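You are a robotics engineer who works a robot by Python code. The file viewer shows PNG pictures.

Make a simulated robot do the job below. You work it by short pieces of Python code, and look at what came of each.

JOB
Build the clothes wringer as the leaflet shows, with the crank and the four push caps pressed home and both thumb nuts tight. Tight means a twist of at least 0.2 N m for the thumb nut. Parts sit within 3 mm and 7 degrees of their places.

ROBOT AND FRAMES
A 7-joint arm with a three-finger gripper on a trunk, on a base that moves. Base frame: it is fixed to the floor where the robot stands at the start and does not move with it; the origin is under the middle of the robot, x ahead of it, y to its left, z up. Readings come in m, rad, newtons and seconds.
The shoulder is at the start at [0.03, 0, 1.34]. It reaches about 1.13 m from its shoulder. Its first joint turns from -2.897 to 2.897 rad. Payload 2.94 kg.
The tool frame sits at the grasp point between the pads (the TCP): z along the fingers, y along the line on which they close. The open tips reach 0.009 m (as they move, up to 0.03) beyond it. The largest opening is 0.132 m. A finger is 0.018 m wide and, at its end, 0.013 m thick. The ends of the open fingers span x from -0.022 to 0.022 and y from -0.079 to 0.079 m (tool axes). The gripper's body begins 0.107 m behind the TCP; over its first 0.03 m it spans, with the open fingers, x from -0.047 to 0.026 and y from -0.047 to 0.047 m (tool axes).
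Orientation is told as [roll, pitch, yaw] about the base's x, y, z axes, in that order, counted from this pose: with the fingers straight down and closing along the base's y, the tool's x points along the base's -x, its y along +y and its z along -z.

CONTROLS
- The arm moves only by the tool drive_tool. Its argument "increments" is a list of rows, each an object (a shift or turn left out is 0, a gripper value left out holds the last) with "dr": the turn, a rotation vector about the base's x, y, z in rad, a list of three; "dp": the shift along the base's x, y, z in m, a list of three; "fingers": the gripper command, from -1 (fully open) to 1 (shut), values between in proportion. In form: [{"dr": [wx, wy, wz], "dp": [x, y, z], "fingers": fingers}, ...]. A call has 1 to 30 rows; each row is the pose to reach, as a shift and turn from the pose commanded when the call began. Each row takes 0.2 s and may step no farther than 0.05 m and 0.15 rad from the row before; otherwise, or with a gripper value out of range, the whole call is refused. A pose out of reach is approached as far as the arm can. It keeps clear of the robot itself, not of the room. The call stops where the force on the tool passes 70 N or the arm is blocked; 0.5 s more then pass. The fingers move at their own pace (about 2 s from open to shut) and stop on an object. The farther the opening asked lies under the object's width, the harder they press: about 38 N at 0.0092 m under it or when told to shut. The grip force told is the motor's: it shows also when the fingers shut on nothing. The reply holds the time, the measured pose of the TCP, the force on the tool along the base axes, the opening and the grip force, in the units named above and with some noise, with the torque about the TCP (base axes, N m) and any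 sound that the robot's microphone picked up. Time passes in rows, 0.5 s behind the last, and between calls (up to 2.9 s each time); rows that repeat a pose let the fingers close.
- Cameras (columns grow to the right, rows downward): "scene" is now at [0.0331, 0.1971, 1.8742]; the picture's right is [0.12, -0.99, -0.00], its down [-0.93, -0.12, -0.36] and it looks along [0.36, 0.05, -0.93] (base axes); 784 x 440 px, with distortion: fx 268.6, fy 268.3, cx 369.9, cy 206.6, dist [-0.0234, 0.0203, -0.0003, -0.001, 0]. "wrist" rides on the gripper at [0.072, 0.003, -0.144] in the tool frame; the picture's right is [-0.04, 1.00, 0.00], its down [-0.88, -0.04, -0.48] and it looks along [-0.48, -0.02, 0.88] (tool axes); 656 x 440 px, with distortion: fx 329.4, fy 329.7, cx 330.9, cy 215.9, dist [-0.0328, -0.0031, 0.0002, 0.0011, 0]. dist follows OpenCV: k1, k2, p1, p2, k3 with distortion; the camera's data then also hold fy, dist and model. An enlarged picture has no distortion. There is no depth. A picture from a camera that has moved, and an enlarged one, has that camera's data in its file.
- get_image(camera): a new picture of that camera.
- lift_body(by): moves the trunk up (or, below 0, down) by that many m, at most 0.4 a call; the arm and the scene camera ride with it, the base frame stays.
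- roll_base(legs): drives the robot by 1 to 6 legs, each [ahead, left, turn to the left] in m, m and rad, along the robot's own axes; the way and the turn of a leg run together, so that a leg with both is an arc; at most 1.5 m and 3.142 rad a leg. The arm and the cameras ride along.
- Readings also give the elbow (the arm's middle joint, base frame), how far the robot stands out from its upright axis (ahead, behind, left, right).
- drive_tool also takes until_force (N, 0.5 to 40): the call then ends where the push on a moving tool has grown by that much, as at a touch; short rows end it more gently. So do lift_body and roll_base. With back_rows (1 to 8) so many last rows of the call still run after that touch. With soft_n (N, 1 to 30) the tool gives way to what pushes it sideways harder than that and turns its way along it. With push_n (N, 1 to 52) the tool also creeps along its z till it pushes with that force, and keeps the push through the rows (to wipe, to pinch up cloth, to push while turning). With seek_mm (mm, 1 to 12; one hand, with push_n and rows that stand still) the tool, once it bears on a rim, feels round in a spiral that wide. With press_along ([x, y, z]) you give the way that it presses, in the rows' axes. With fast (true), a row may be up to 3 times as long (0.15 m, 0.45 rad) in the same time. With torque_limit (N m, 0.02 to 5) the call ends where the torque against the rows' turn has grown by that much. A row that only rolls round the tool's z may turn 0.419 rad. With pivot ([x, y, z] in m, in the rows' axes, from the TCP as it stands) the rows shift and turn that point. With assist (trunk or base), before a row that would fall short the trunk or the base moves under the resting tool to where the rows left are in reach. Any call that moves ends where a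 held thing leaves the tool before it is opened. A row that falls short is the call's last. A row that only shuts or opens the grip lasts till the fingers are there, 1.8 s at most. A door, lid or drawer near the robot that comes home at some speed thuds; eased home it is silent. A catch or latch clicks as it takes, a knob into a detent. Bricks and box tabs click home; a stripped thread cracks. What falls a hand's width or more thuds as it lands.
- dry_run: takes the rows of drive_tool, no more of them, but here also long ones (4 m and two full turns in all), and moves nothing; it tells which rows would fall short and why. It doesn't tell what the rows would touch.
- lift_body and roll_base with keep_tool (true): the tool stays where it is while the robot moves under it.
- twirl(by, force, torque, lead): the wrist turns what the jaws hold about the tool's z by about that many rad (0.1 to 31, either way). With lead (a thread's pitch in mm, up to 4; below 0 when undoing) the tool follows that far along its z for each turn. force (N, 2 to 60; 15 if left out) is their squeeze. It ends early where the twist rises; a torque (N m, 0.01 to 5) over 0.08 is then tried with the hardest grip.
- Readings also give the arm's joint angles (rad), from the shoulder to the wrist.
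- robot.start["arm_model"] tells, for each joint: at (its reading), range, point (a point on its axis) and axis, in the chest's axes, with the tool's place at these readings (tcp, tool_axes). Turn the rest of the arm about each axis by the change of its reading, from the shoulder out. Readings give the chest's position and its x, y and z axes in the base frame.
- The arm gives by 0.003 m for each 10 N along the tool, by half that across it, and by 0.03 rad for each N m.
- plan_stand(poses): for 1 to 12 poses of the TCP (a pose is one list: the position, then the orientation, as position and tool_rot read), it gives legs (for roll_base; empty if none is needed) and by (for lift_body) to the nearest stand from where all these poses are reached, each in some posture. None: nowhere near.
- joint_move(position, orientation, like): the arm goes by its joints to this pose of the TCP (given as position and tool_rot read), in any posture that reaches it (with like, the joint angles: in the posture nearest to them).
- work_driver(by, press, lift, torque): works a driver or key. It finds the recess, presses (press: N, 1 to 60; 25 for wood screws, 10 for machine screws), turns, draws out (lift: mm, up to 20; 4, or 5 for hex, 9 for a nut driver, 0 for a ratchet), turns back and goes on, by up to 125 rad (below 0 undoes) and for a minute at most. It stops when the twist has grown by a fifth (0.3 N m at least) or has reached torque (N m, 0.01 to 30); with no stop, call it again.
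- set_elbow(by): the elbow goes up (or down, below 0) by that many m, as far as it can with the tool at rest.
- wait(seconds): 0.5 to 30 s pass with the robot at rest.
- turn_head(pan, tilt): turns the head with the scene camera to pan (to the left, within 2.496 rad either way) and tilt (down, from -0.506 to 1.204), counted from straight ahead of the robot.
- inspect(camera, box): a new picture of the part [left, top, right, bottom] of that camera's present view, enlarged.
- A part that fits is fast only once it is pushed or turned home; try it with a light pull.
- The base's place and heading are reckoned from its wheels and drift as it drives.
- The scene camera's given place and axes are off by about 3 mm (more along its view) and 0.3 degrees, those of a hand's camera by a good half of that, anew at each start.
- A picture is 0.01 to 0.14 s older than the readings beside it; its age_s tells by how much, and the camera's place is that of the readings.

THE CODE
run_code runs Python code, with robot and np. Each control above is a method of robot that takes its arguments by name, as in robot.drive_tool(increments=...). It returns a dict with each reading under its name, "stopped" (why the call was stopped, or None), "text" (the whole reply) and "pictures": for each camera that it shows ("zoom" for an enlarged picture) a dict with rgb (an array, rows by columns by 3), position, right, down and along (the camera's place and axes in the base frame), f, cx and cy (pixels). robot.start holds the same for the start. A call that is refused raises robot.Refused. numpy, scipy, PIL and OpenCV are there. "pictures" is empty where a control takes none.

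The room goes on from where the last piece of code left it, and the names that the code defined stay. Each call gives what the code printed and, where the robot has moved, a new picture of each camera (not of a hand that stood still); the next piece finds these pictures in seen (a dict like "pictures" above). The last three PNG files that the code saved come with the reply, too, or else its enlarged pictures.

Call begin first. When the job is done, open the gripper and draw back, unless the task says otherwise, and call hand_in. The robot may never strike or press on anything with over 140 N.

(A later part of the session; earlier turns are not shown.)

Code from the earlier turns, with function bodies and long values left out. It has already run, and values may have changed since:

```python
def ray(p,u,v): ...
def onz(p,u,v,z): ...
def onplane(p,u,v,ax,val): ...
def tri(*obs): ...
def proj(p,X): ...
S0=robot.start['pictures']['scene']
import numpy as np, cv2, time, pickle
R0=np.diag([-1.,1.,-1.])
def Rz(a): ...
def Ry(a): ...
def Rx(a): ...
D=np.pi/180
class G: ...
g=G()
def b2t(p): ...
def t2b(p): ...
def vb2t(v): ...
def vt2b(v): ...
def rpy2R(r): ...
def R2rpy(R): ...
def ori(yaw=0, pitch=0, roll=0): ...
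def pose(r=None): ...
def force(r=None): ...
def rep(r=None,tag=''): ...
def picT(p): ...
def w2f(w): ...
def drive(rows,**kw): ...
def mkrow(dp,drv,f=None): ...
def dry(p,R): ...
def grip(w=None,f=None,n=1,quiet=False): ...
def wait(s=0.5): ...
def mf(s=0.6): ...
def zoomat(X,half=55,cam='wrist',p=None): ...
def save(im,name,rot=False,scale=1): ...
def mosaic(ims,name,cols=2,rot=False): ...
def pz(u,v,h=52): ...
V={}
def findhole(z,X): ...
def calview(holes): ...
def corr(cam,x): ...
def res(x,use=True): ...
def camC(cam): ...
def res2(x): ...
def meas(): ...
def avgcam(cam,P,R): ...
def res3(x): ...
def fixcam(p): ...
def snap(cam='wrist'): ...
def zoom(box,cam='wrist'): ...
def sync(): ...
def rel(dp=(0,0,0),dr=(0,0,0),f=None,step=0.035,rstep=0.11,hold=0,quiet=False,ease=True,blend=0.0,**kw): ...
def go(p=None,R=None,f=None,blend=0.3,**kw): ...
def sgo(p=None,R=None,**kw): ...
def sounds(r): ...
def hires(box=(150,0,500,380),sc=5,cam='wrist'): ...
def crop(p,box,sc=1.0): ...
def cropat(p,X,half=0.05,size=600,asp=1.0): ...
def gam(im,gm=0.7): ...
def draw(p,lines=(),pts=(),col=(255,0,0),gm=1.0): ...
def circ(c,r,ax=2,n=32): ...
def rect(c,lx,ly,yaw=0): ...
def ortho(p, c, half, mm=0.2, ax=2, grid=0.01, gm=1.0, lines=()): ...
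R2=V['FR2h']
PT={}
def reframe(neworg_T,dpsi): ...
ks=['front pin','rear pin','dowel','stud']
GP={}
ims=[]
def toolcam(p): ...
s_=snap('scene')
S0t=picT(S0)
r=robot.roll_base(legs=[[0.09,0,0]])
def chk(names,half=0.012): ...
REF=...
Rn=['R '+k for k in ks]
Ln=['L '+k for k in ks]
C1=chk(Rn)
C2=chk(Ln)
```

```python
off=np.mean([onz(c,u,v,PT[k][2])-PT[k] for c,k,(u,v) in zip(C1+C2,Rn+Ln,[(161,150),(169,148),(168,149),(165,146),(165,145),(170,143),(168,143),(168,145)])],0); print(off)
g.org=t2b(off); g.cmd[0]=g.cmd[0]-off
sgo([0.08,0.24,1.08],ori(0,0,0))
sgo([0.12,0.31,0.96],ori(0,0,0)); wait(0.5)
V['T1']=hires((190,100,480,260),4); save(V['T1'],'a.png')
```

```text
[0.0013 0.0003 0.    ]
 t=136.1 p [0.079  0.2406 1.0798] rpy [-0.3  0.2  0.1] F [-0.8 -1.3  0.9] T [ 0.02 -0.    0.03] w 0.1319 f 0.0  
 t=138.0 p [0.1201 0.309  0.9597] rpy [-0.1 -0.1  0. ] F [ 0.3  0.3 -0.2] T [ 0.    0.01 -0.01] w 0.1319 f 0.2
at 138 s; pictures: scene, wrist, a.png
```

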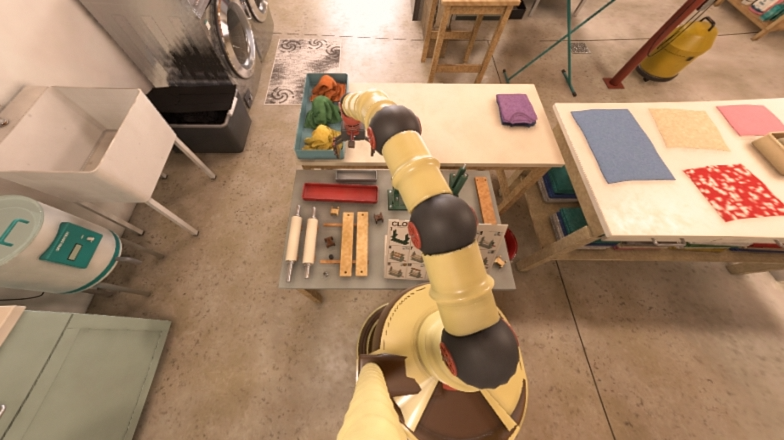

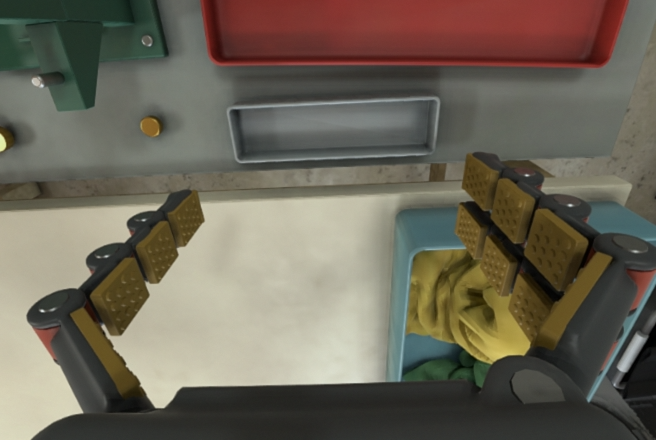

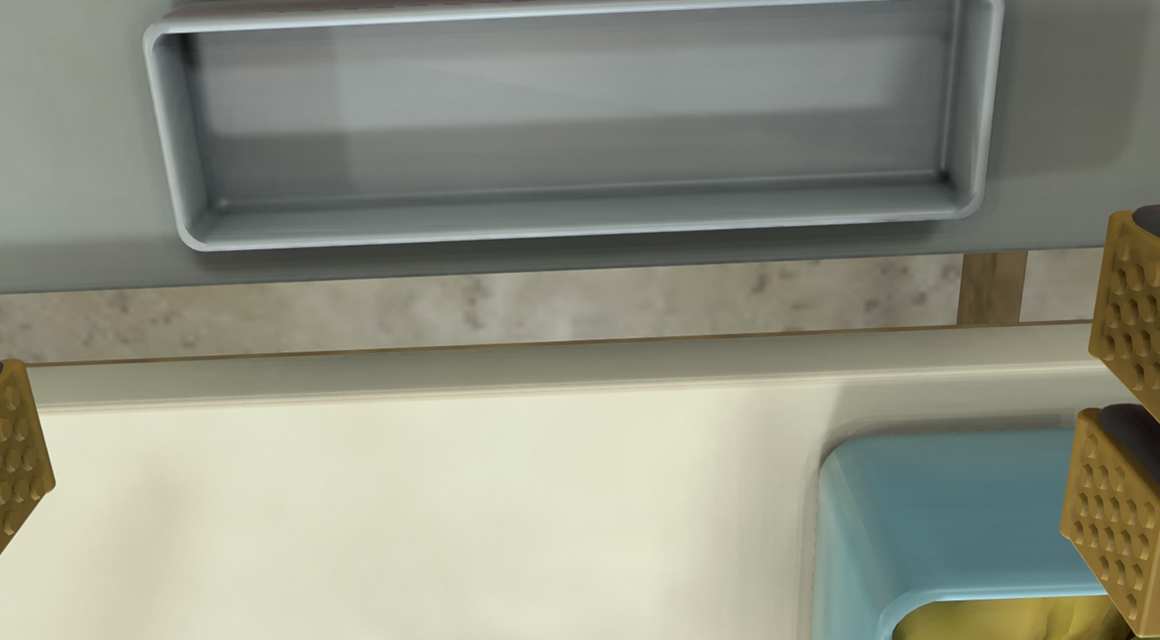

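```python
V['T1']=hires((190,80,480,260),4); w1=snap()
sgo([0.0,0.31,0.98],ori(0,0,0)); wait(0.5)
V['T2']=hires((190,130,480,330),4); w2=snap()
mosaic([V['T1'],V['T2']],'a.png',cols=1)
```

```text
t=140.2 p [-0.0016  0.3095  0.9805] rpy [-0.1 -0.1  0. ] F [ 0.5 -0.1 -0.4] T [ 0.02 -0.01  0.  ] w 0.1319 f 0.1
at 141 s; pictures: scene, wrist, a.png
```

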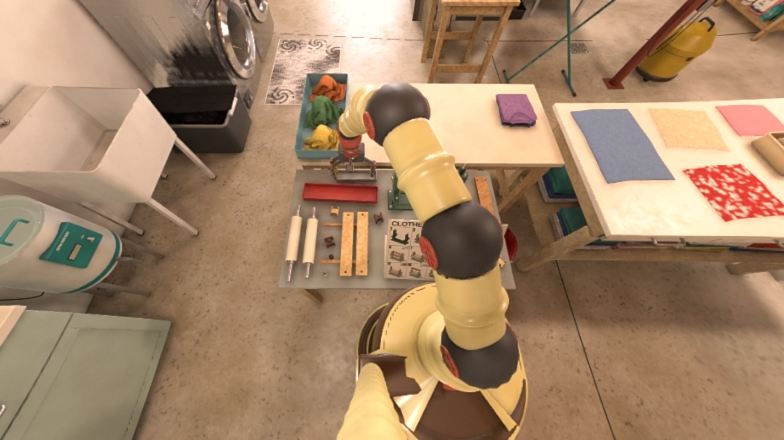

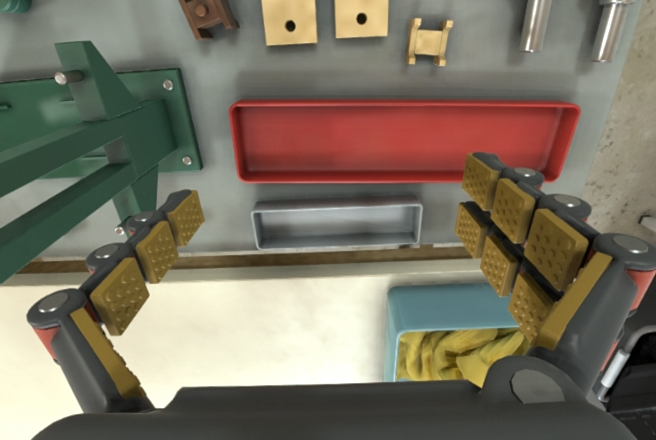

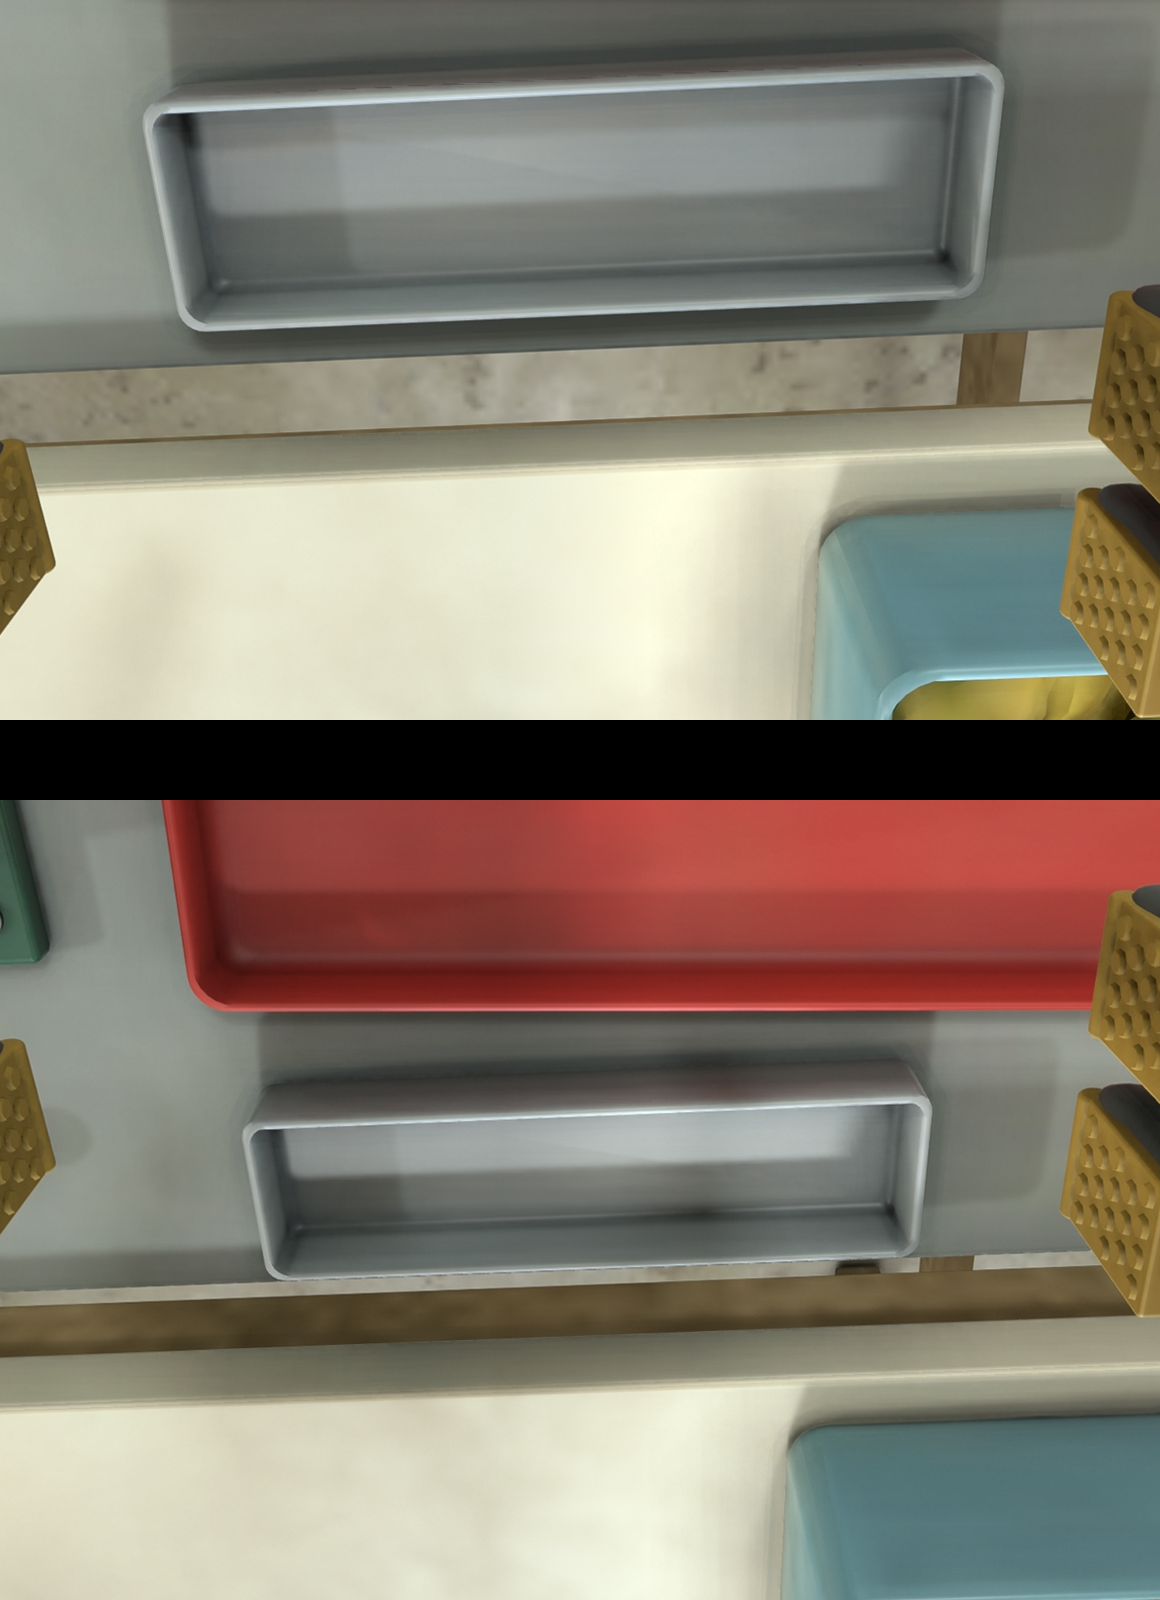

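```python
T1,T2=V['T1'],V['T2']
def edge_xz(p1,uv1,p2,uv2):
    o1,d1=ray(p1,*uv1); o2,d2=ray(p2,*uv2)
    t=np.linalg.solve(np.array([[d1[0],-d2[0]],[d1[2],-d2[2]]]),(o2-o1)[[0,2]]); return o1+t[0]*d1
print('back table top edge',edge_xz(T1,(560,473),T2,(560,592)))
print('work table edge',edge_xz(T1,(150,367),T2,(150,486)))
print('basket top',edge_xz(T1,(1000,672),T2,(950,797)))
print('tray far rim outer',edge_xz(T1,(580,315),T2,(590,467)))
print('tray near rim inner',edge_xz(T1,(570,96),T2,(585,316)))
print('tray bottom near',edge_xz(T1,(570,66),T2,(585,272)))
ims=[ortho(T1,[0.135,0.307,0.785],(0.11,0.04),mm=0.18),ortho(T2,[0.135,0.307,0.785],(0.11,0.04),mm=0.18)]
mosaic(ims,'a.png',cols=1)
print('rail',tri((R2,732,978),(V['FR1h'],*proj(V['FR1h'],onz(R2,732,978,0.775))[0])))
ims=[ortho(V[k],[0,0,0.776],(0.12,0.05),mm=0.2,gm=0.7) for k in('FR1h','FL1h')]
mosaic(ims,'b.png',cols=1)
```

```text
back table top edge [0.1921 0.3061 0.7994]
work table edge [0.1738 0.1928 0.7593]
basket top [0.2097 0.3998 0.87  ]
tray far rim outer [0.155  0.3128 0.7853]
tray near rim inner [0.1017 0.3124 0.7867]
tray bottom near [0.0985 0.3126 0.7638]
rail (array([-0.0307,  0.0293,  0.775 ]), array([0., 0.]))
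at 141 s; pictures: a.png, b.png
```

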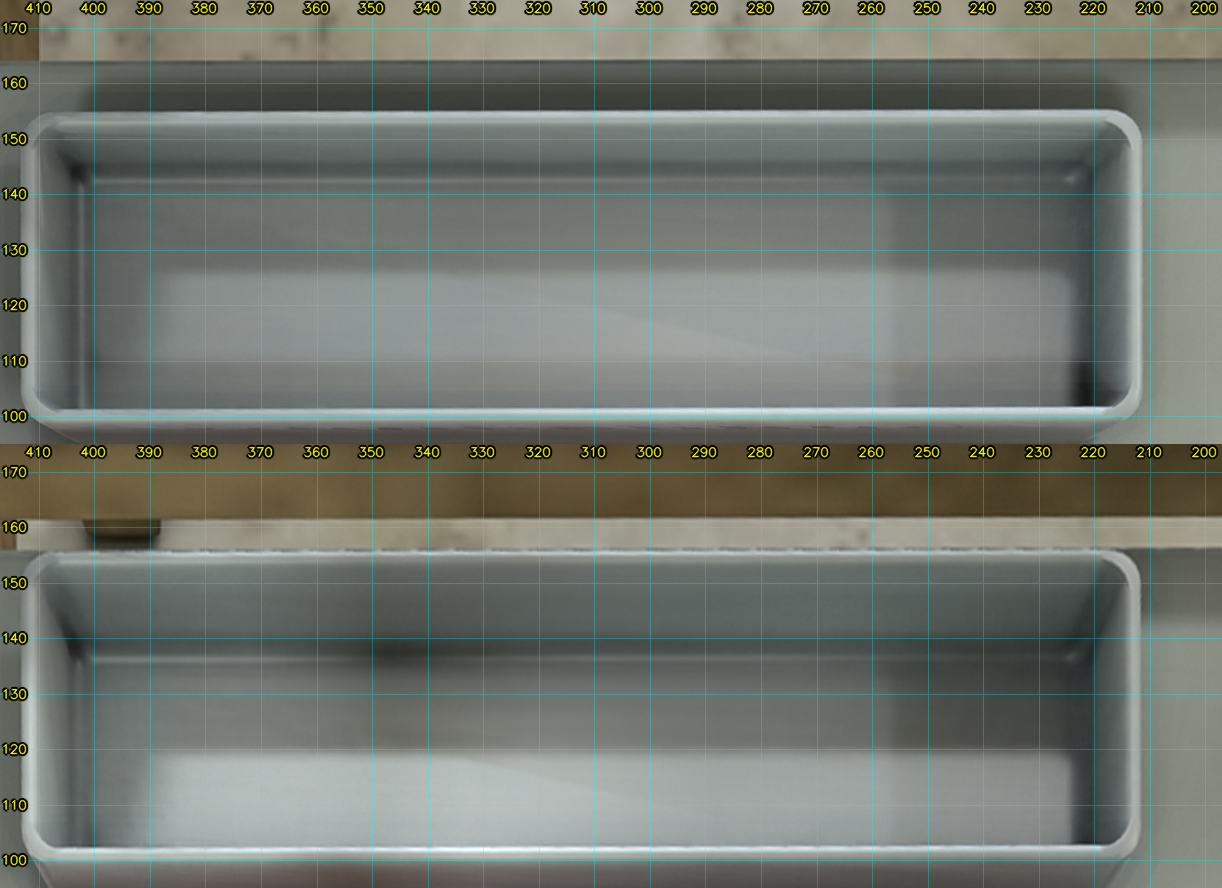

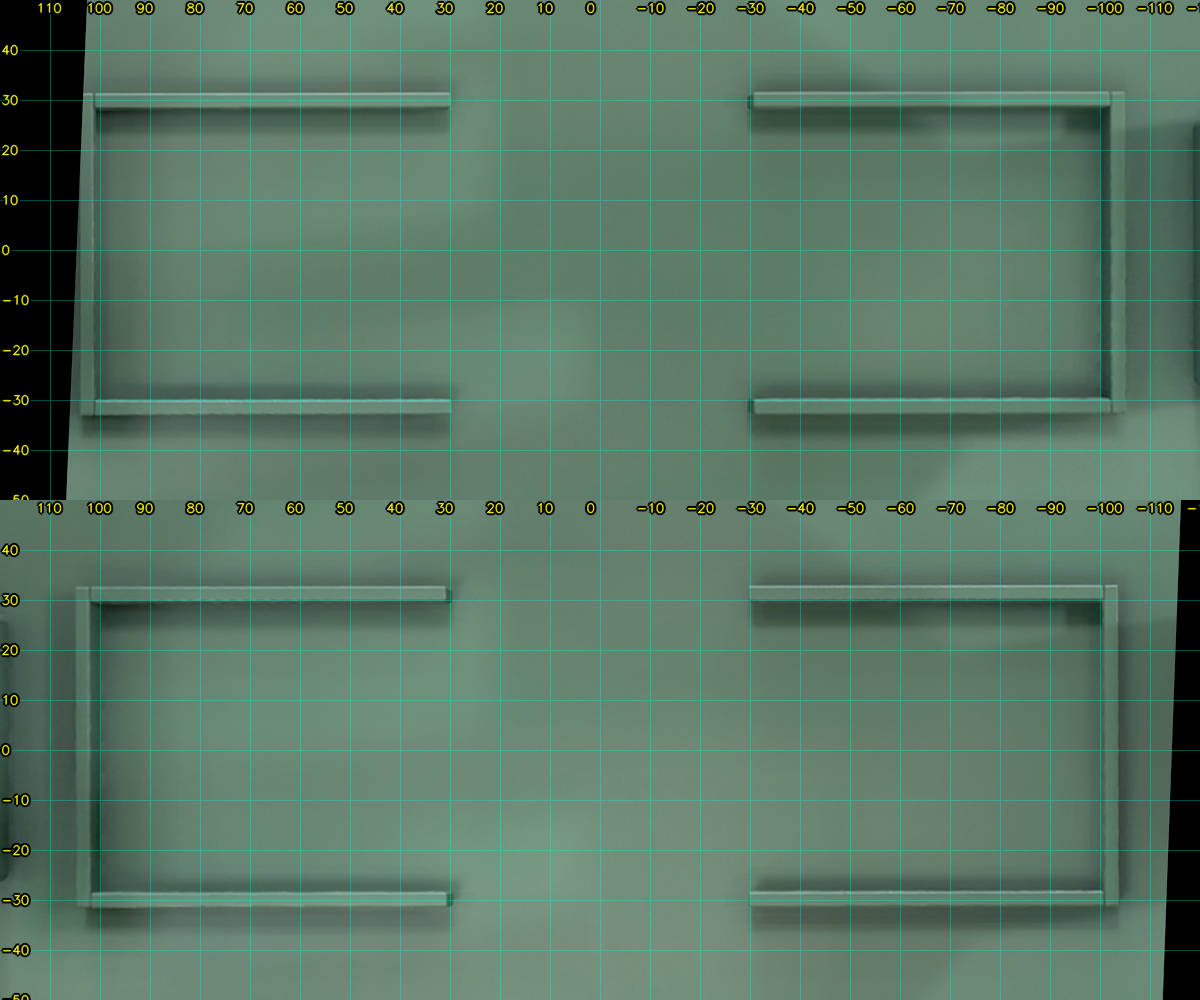

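```python
def tipd(w): return 0.03-(0.06-np.sqrt(0.06**2-(w/2-0.020)**2))
TZ=0.760
sgo([0.08,0.312,0.96],ori(-45,0,0),f=w2f(0.072))
sgo([0.1272,0.3122,0.88],ori(-90,0,0)); wait(0.5)
w=snap()
save(draw(w,[rect([0.1272,0.3122,0.786],0.056,0.2)]),'a.png',scale=1.5)
```

```text
t=143.2 p [0.08   0.3131 0.9592] rpy [  0.2   0.1 -44.9] F [ 0.7 -0.9 -0.1] T [ 0.01  0.01 -0.01] w 0.0720 f 0.0  
 t=145.8 p [0.1287 0.3123 0.8791] rpy [ -0.1   0.1 -90.2] F [-0.5 -0.4  0. ] T [ 0.02  0.03 -0.02] w 0.0720 f 0.0
at 146 s; pictures: scene, wrist, a.png
```

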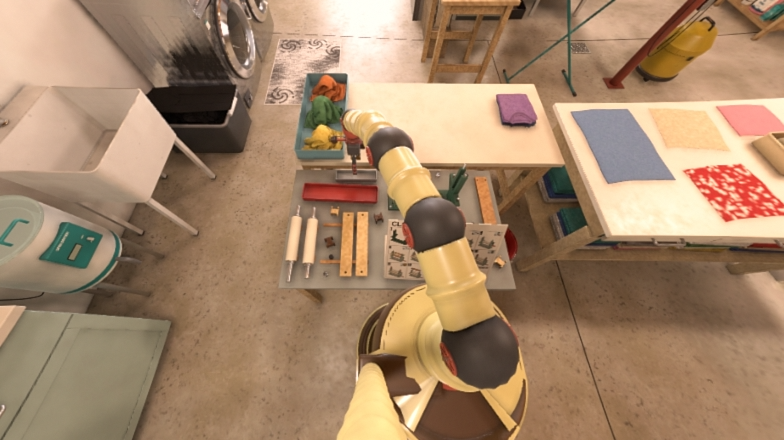

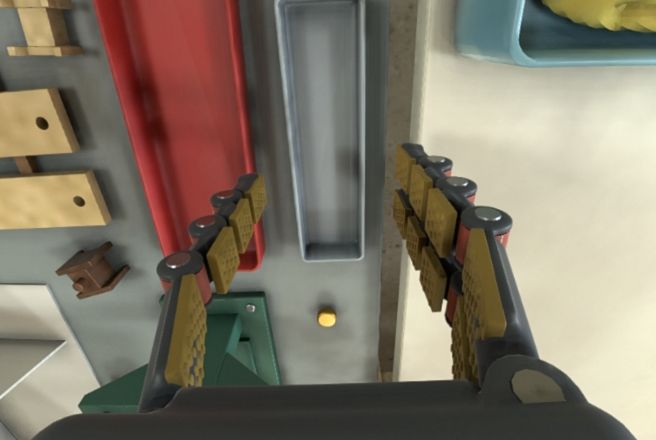

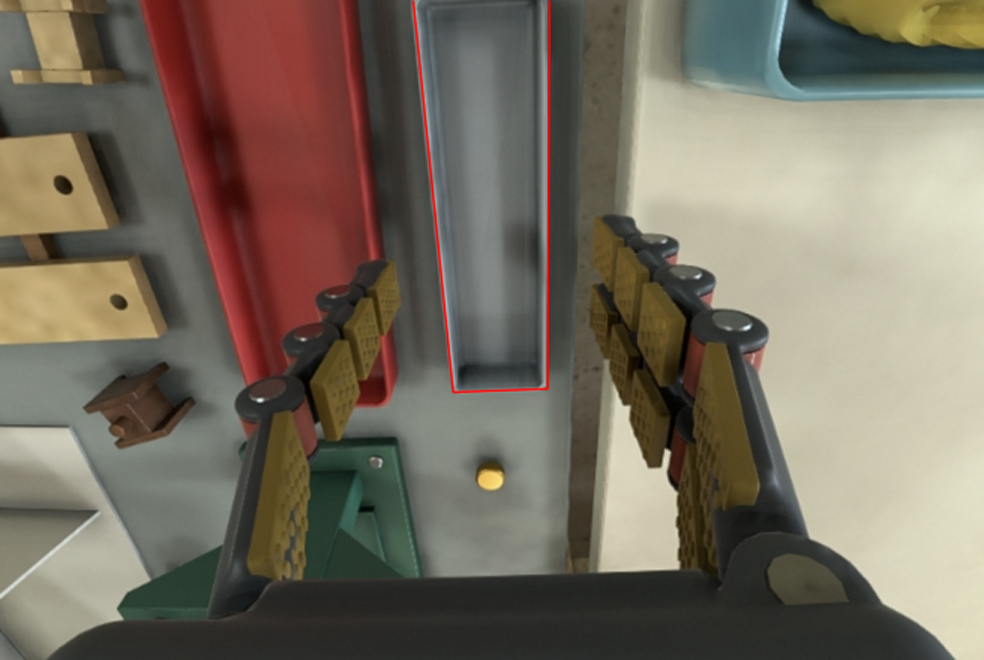

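```python
sgo([0.1272,0.3122,0.83])
r=sgo([0.1272,0.3122,0.7975],until_force=6)
grip(0.050,n=2)
sgo([0.1272,0.3122,0.86],step=0.02); print(mf())
w=hires((250,0,420,330),3); 
P,R=pose(); c=P+np.array([0,0,0.786-0.7975])
save(ortho(w,c,(0.11,0.04),mm=0.2,lines=[rect(c,0.056,0.2)]),'a.png')
```

```text
t=147.2 p [0.1279 0.3134 0.8322] rpy [ -0.1   0.1 -90. ] F [ 0.  -0.4  0.4] T [ 0.01 -0.04 -0.01] w 0.0720 f 0.0  
 t=149.0 p [0.1277 0.3111 0.7965] rpy [  0.   -0.1 -90. ] F [ 1.  -0.5 -0.8] T [-0.03  0.02 -0.02] w 0.0720 f 0.0  
 t=150.3 p [0.1271 0.3117 0.7968] rpy [ -0.1  -0.1 -90. ] F [ 0.  -0.5  0.1] T [ 0.02 -0.01 -0.01] w 0.0555 f 19.4  mean force: [-0.03, -0.06, 0.09]
 t=152.0 p [0.1264 0.3115 0.8598] rpy [  0.   -0.1 -90. ] F [ 0.  -0.6 -1. ] T [0.   0.02 0.04] w 0.0555 f 19.4  
[ 0.007  -0.0212 -0.48  ]
at 153 s; pictures: scene, wrist, a.png
```

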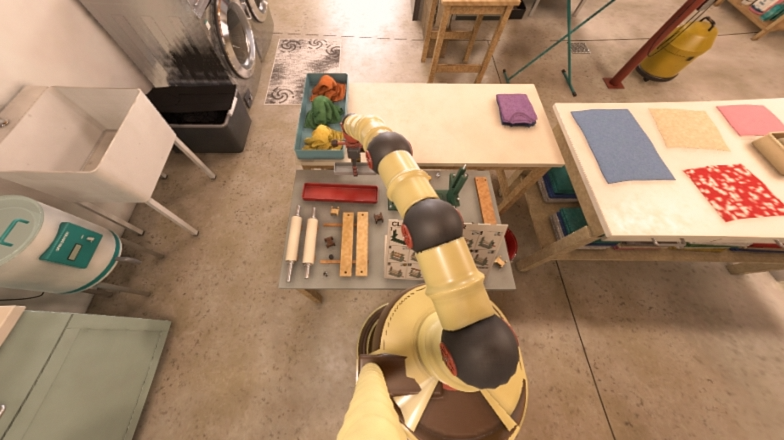

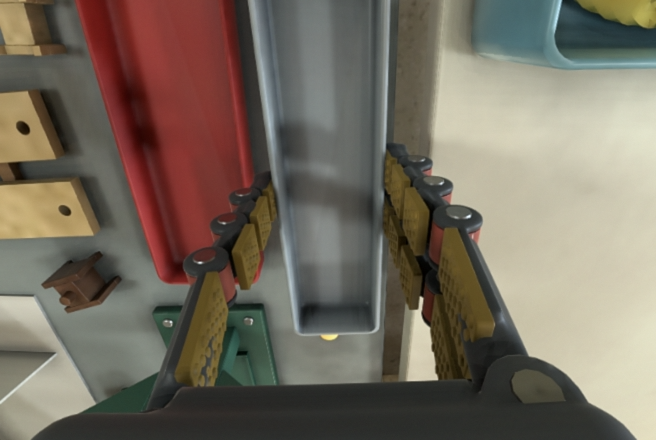

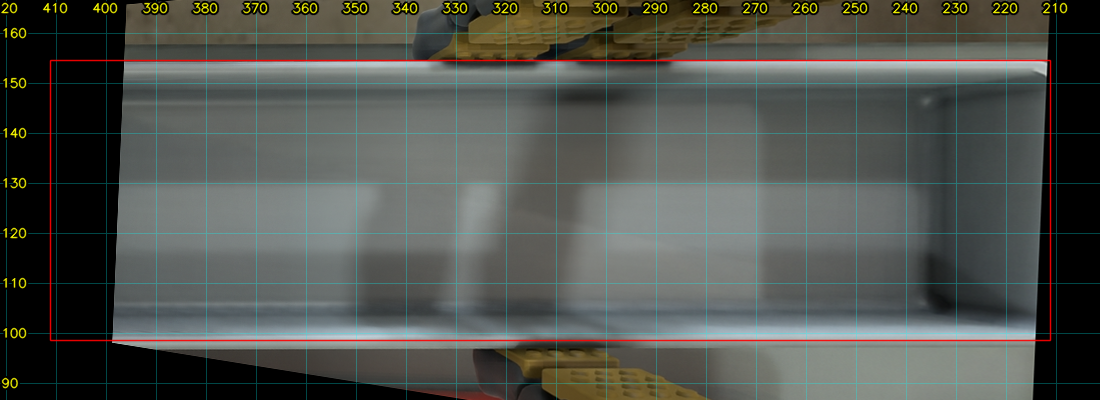

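```python
sgo([0.10,0.312,1.11])
sgo([0.0008,0.0,1.11])
sgo([0.0008,0.0,0.84],step=0.025)
F0=mf(); print(F0)
w=hires((230,0,440,350),3)
P,R=pose(); c=P+np.array([-0.0008,0,0.786-0.7975])
mosaic([ortho(w,c,(0.115,0.045),mm=0.2,lines=[rect(c,0.056,0.2)]),ortho(w,[0,0,0.773],(0.115,0.045),mm=0.2,lines=[rect([0,0,0.773],0.0584,0.202)])],'a.png',cols=1)
```

```text
t=154.9 p [0.0988 0.3109 1.1088] rpy [  0.   -0.1 -90. ] F [ 0.6 -0.2 -0.2] T [-0.01  0.01 -0.01] w 0.0555 f 19.7  
 t=158.1 p [0.0015 0.0006 1.11  ] rpy [  0.   -0.1 -90. ] F [ 0.6 -0.3 -0.1] T [-0.05 -0.03  0.  ] w 0.0555 f 19.2  
 t=161.2 p [ 0.0003 -0.0009  0.8406] rpy [  0.   -0.1 -90. ] F [-0.3  0.2 -1.4] T [ 0.01 -0.    0.03] w 0.0555 f 18.9  
[ 0.0371  0.1159 -0.41  ]
at 162 s; pictures: scene, wrist, a.png
```

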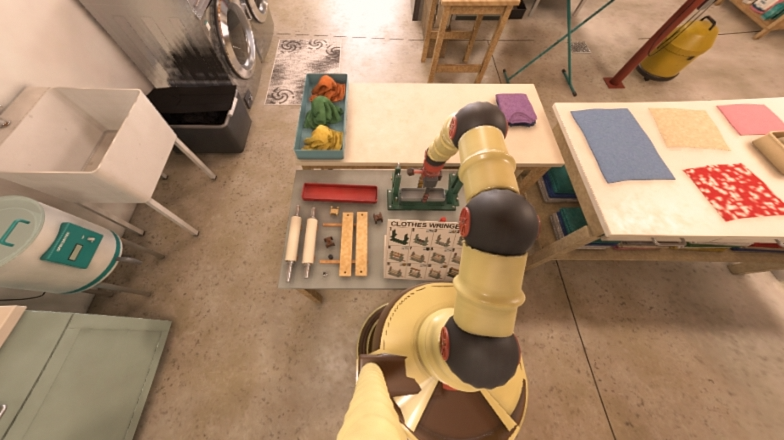

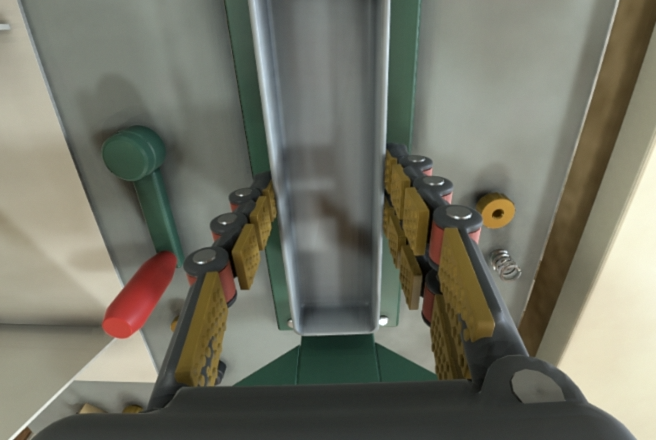

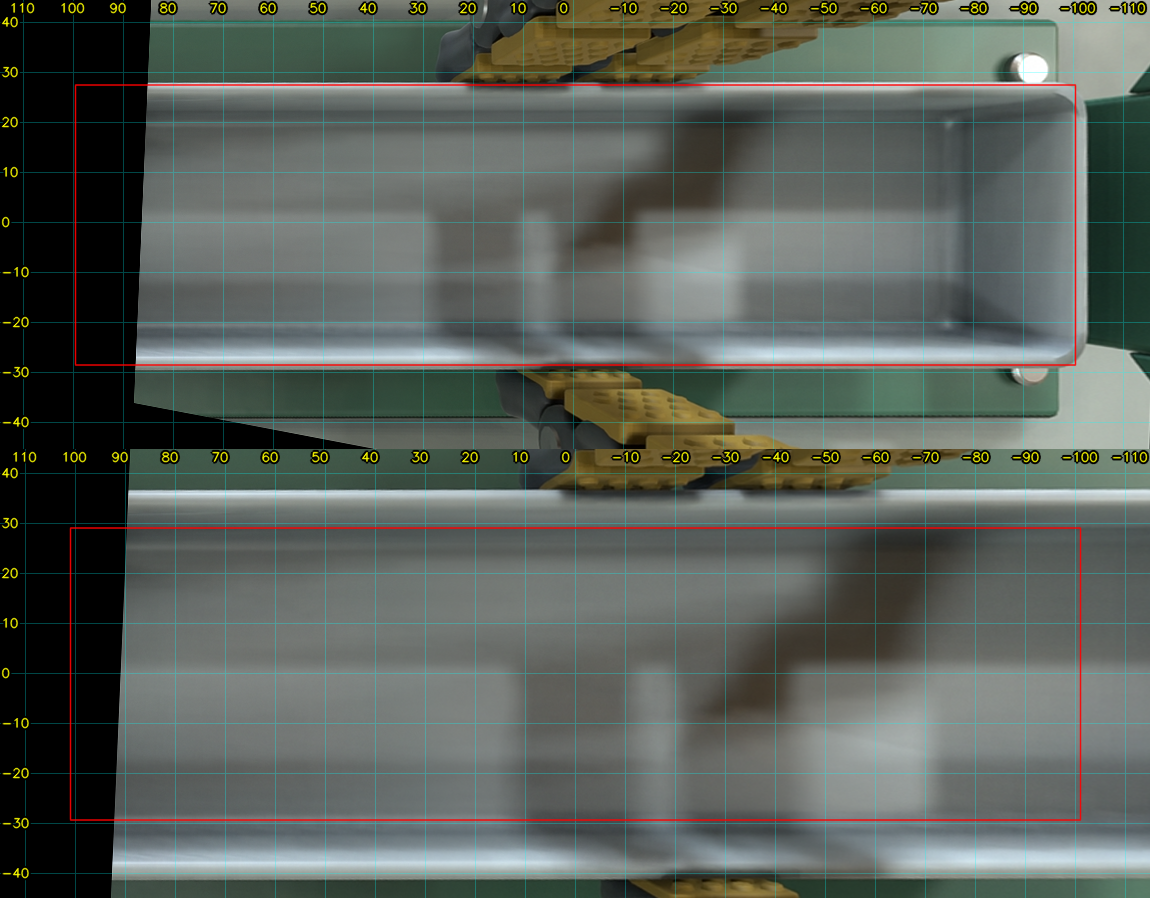

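```python
sgo([0.0008,0.0003,0.82],step=0.02)
def touch(d,F=3.0,step=0.002,**kw):
    r=rel(d,step=step,ease=False,until_force=F,**kw); return r
touch([0,0,-0.018])
print(mf(), force()[1])
```

```text
t=162.6 p [-0.0003  0.0008  0.8199] rpy [  0.   -0.1 -90. ] F [-0.1 -0.3 -1.3] T [-0.01 -0.04  0.  ] w 0.0555 f 19.6  
 t=164.3 p [-0.0001  0.0023  0.8129] rpy [ -0.1   0.2 -90.1] F [-0.4 -0.6 -1. ] T [-0.02  0.01  0.01] w 0.0555 f 19.4 STOP:stopped in row 6: the force on the tool changed by as much as was asked; the commanded pose now lies on the row's line, as far along as the tool got stopped in row 6: the force on the tool changed by as much as was asked; the commanded pose now lies on the row's line, as far along as the tool got
[-0.1871 -0.1749 -0.49  ] [0.0014 0.0099 0.    ]
at 165 s; pictures: scene, wrist
```

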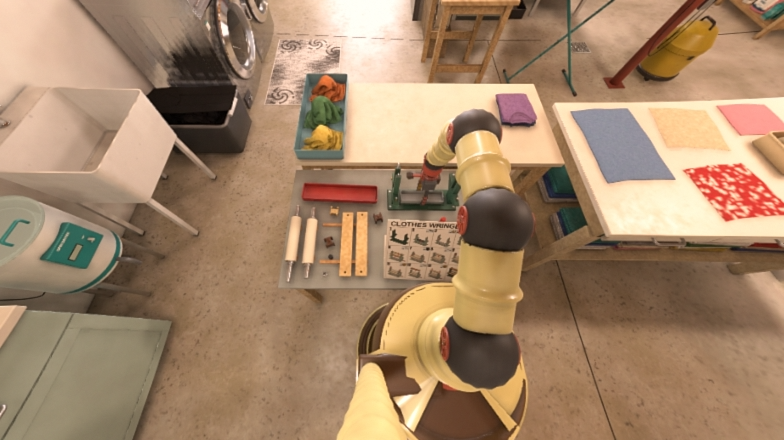

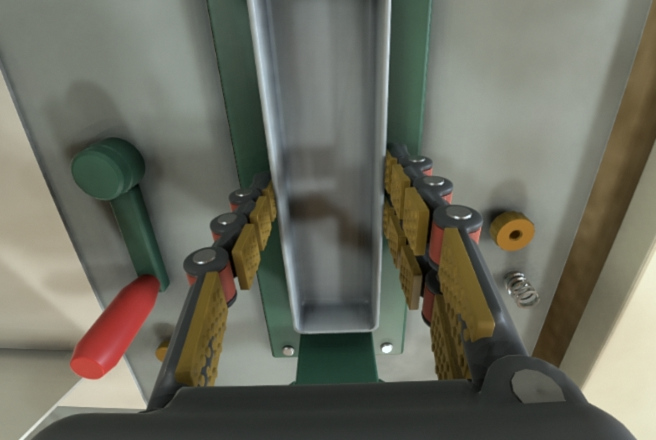

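```python
def sounds(r):
    known=('clock','position','tool_rot','wrist_force','wrist_torque','gripper_width','gripper_force','joint angles','elbow','trunk travel','robot x','stands out','chest','head pan','joints allow')
    return [l for l in r['text'].split('\n') if l.strip() and not l.startswith(known) and l!=r['stopped']]
def rep(r=None,tag=''):
    r=r or g.last
    p,R=pose(r); F,Tq=force(r)
    st=(r['stopped'] or '').replace('the force on the tool changed by as much as was asked','TOUCH').replace("; the commanded pose now lies on the row's line, as far along as the tool got",'')
    print(tag,'t=%.1f'%r['clock'],'p',np.round(p*1000,1),'rpy',np.round(R2rpy(R)/D,1),'F',np.round(F,1),'T',np.round(Tq,2),'w %.1f f %.1f'%(r['gripper_width']*1000,r['gripper_force']), st, ' | '.join(sounds(r)))
rel([0,0,0.002]); rel([0,-0.003,0])
touch([0,0,-0.012],F=4)
print(mf(), force()[1])
s_=snap('scene'); z=zoomat([0,0,0.78],50,'scene',s_)
```

```text
t=165.5 p [  0.9   0.3 814.3] rpy [ -0.1   0.3 -90.2] F [-0.7 -1.1 -0.7] T [-0.03  0.01  0.02] w 55.5 f 19.5  
 t=166.0 p [  0.8  -1.9 815.7] rpy [ -0.1   0.3 -90.1] F [ 0.8  0.7 -0.2] T [-0.01  0.02 -0.01] w 55.5 f 18.8  
 t=167.1 p [  0.4  -1.  813.4] rpy [  0.    0.4 -90. ] F [ 1.8  2.2 -1.3] T [ 0.07 -0.02  0.02] w 55.5 f 19.5 stopped in row 3: TOUCH 
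[ 0.6513  1.9768 -0.75  ] [ 0.1159 -0.0371  0.02  ]
at 168 s; pictures: scene, wrist, 444_zoom.png
```

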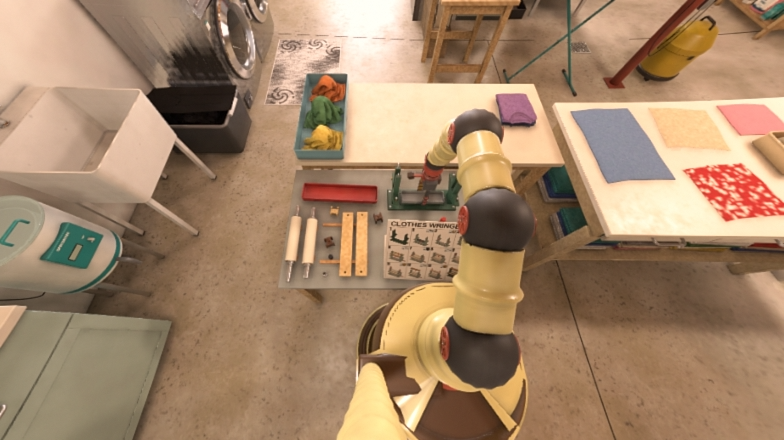

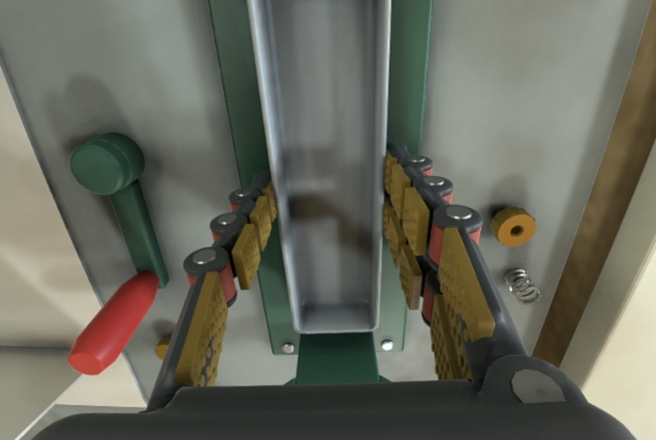

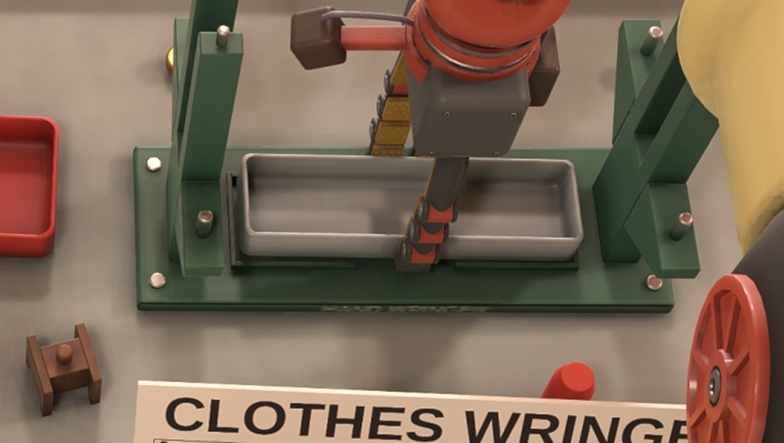

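```python
rel([0,0.0012,0.0005]); print(mf())
touch([0,0,-0.006],F=4,step=0.001); print(mf())
grip(0.072,n=2)
sync(); sgo([0,0,0.90],step=0.025); wait(0.5)
V['tray1']=hires((240,0,430,300),3)
sgo([0,0,1.08]); 
mosaic([ortho(V['tray1'],[0,0,0.800],(0.115,0.045),mm=0.2,lines=[rect([0,0,0.8],0.056,0.2)])],'a.png',cols=1)
```

```text
t=168.2 p [ -0.4  -1.5 814.2] rpy [ -0.2   0.2 -90.2] F [ 0.1  0.1 -0.4] T [-0.02  0.02  0.  ] w 55.5 f 19.4  
[ 0.0513  0.1441 -0.72  ]
 t=170.3 p [  0.7  -1.7 807.8] rpy [ -0.1  -0.2 -90.1] F [-0.3  0.9  2.5] T [-0.24 -0.01  0.01] w 55.5 f 19.3  
[-0.4077  0.9486  2.35  ]
 t=171.8 p [  0.2  -1.3 806.8] rpy [ -0.1   0.3 -90.1] F [ 0.3  0.5 -0.3] T [ 0.02 -0.02  0.  ] w 72.1 f 0.0  mean force: [-0.54, 0.09, 1.53]
 t=173.4 p [ -1.6   0.7 900. ] rpy [ -0.1   0.3 -90.1] F [ 0.1  0.7 -0.5] T [ 0.03  0.01 -0.01] w 72.1 f 0.0  
 t=176.0 p [   2.5   -0.1 1080.1] rpy [ -0.1   0.3 -90.1] F [0.5 0.6 0.3] T [-0.   -0.01 -0.03] w 72.1 f 0.0
at 176 s; pictures: scene, wrist, a.png
```

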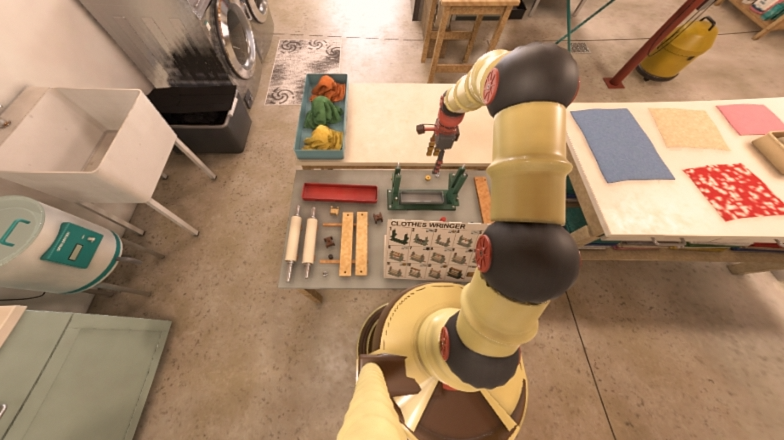

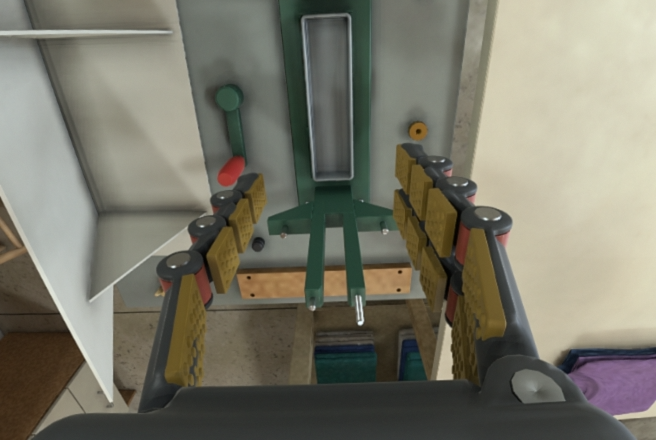

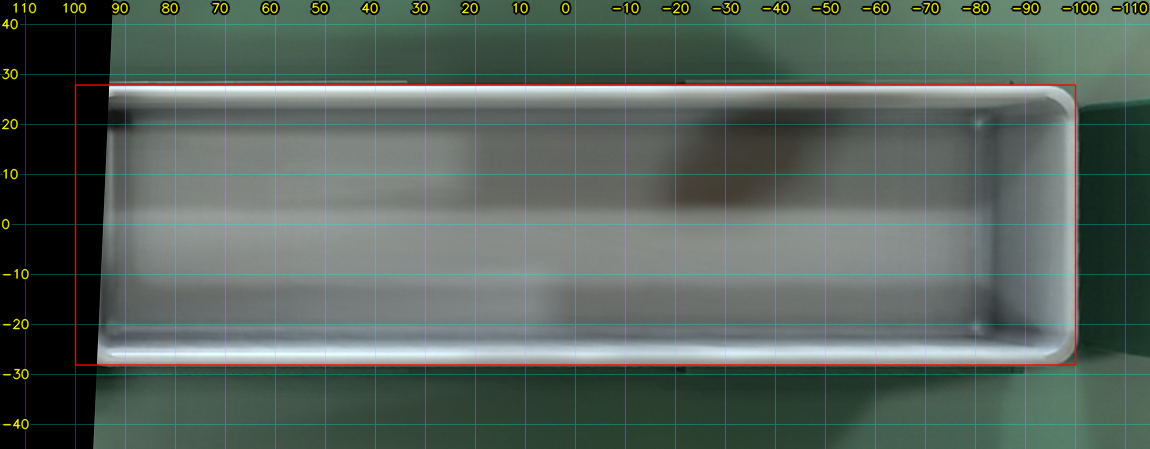

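```python
V['tray2']=hires((280,0,390,200),5)
sgo([-0.08,0.0,1.08],ori(0,0,0),f=w2f(0.10))
sgo([-0.095,0.0,0.93],step=0.025); wait(0.5)
V['tray3']=hires((190,120,470,260),5); save(gam(V['tray3']['rgb']),'a.png')
mosaic([ortho(V[k],[0,0,0.797],(0.115,0.04),mm=0.2,lines=[rect([0,0,0.8],0.056,0.2)]) for k in ('tray2','tray3')],'b.png',cols=1)
```

```text
t=179.7 p [ -81.3    1.3 1081.2] rpy [0.1 0.  0.1] F [ 0.2  0.5 -0.6] T [-0.02 -0.01  0.03] w 99.9 f 0.0  
 t=182.0 p [-95.6   1.3 930.4] rpy [0.1 0.1 0. ] F [0.4 0.7 1.4] T [ 0.    0.   -0.01] w 99.9 f 0.1
at 182 s; pictures: scene, wrist, a.png, b.png
```

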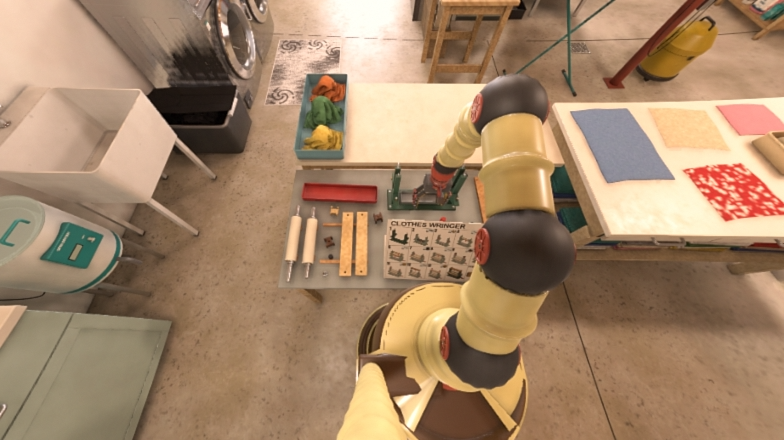

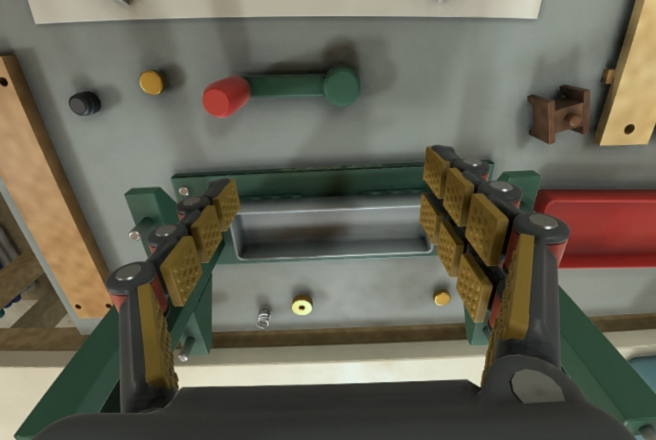

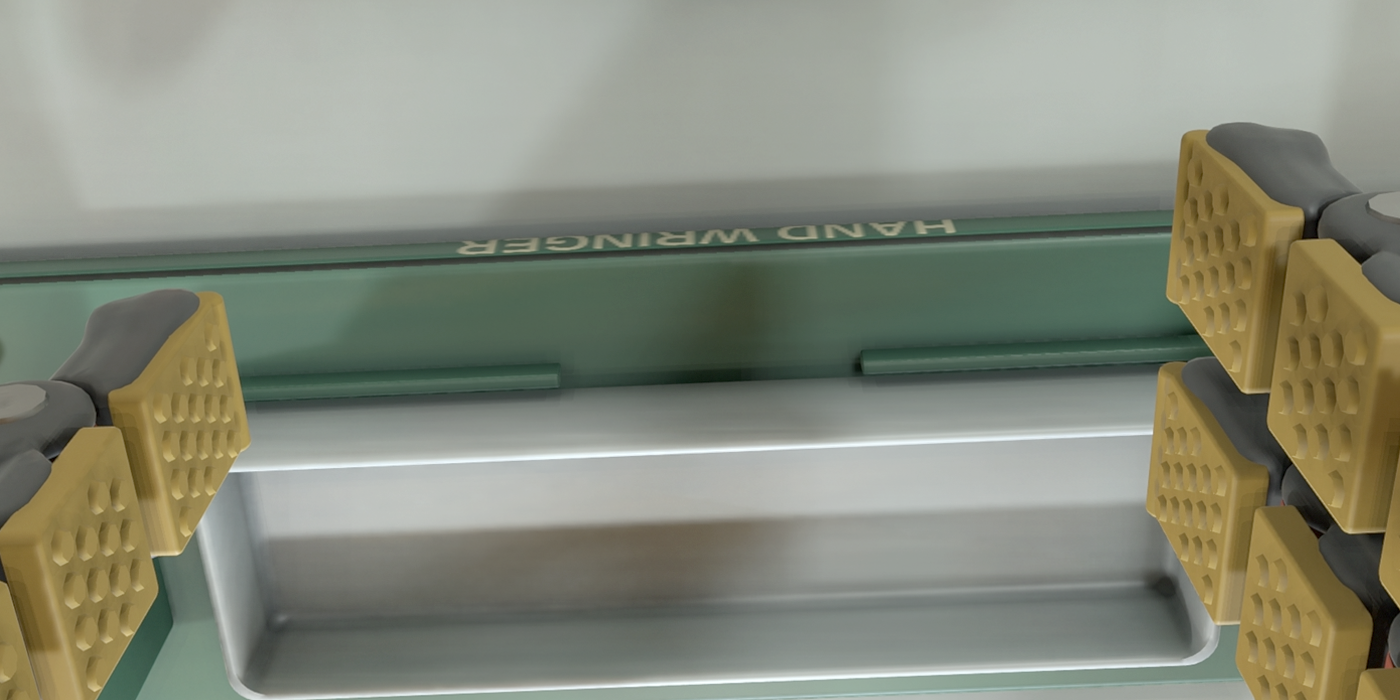

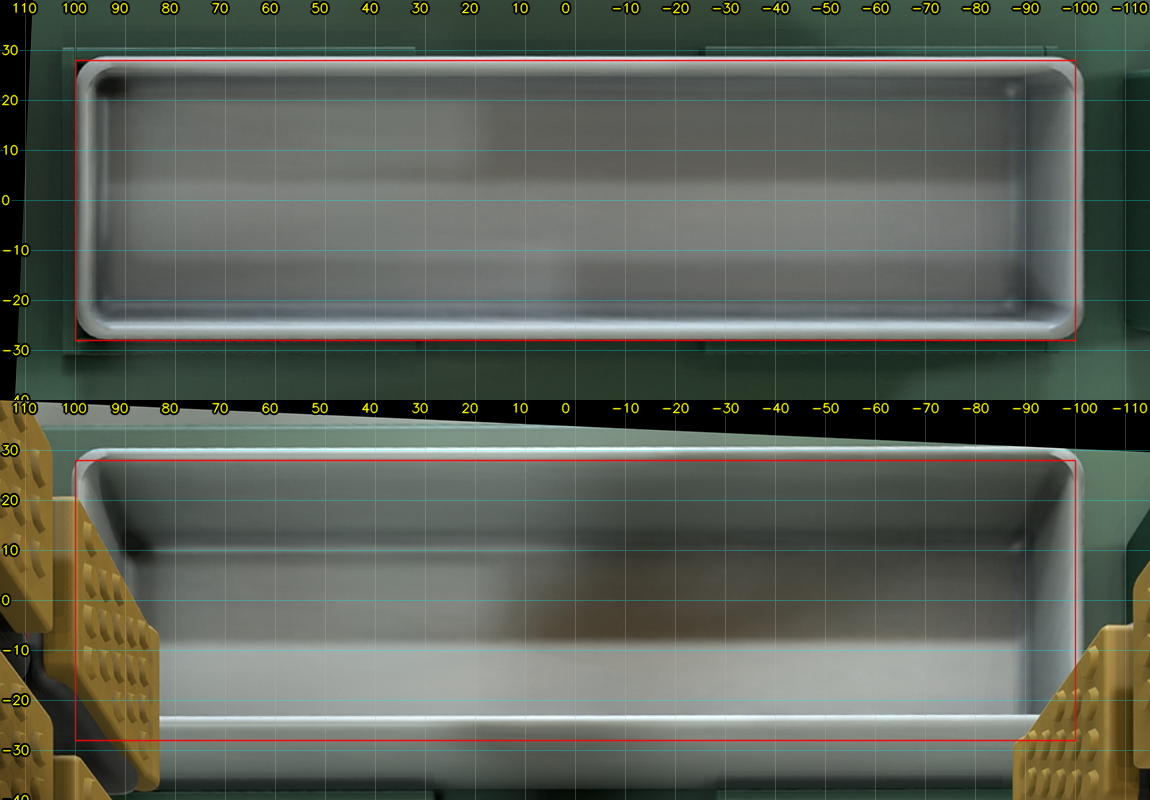

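```python
sgo([-0.095,0.0,1.09],step=0.03)
sgo([-0.10,0.40,1.09])
sgo([-0.15,0.41,0.86]); wait(0.5)
V['B1']=hires((250,110,410,250),6)
sgo([-0.06,0.41,0.86]); wait(0.5)
V['B2']=hires((250,0,410,140),6)
mosaic([V['B1'],V['B2']],'a.png')
```

```text
t=184.5 p [ -95.1   -0.3 1087.5] rpy [0.1 0.  0. ] F [-0.1 -0.1 -0.6] T [ 0.01 -0.03  0.01] w 99.9 f 0.0  
 t=187.8 p [ -99.8  401.9 1090.2] rpy [0.1 0.  0. ] F [-0.1 -1.  -0.7] T [ 0.01  0.03 -0.01] w 99.9 f 0.0  
 t=190.1 p [-148.8  410.3  860.6] rpy [-0.   0.1  0. ] F [ 1.  -0.1 -0.4] T [ 0.01 -0.    0.01] w 99.9 f 0.0  
 t=192.0 p [-59.3 410.2 861.3] rpy [0.1 0.1 0. ] F [-0.3  0.8  0.3] T [ 0.02  0.04 -0.01] w 99.9 f 0.2
at 192 s; pictures: scene, wrist, a.png
```

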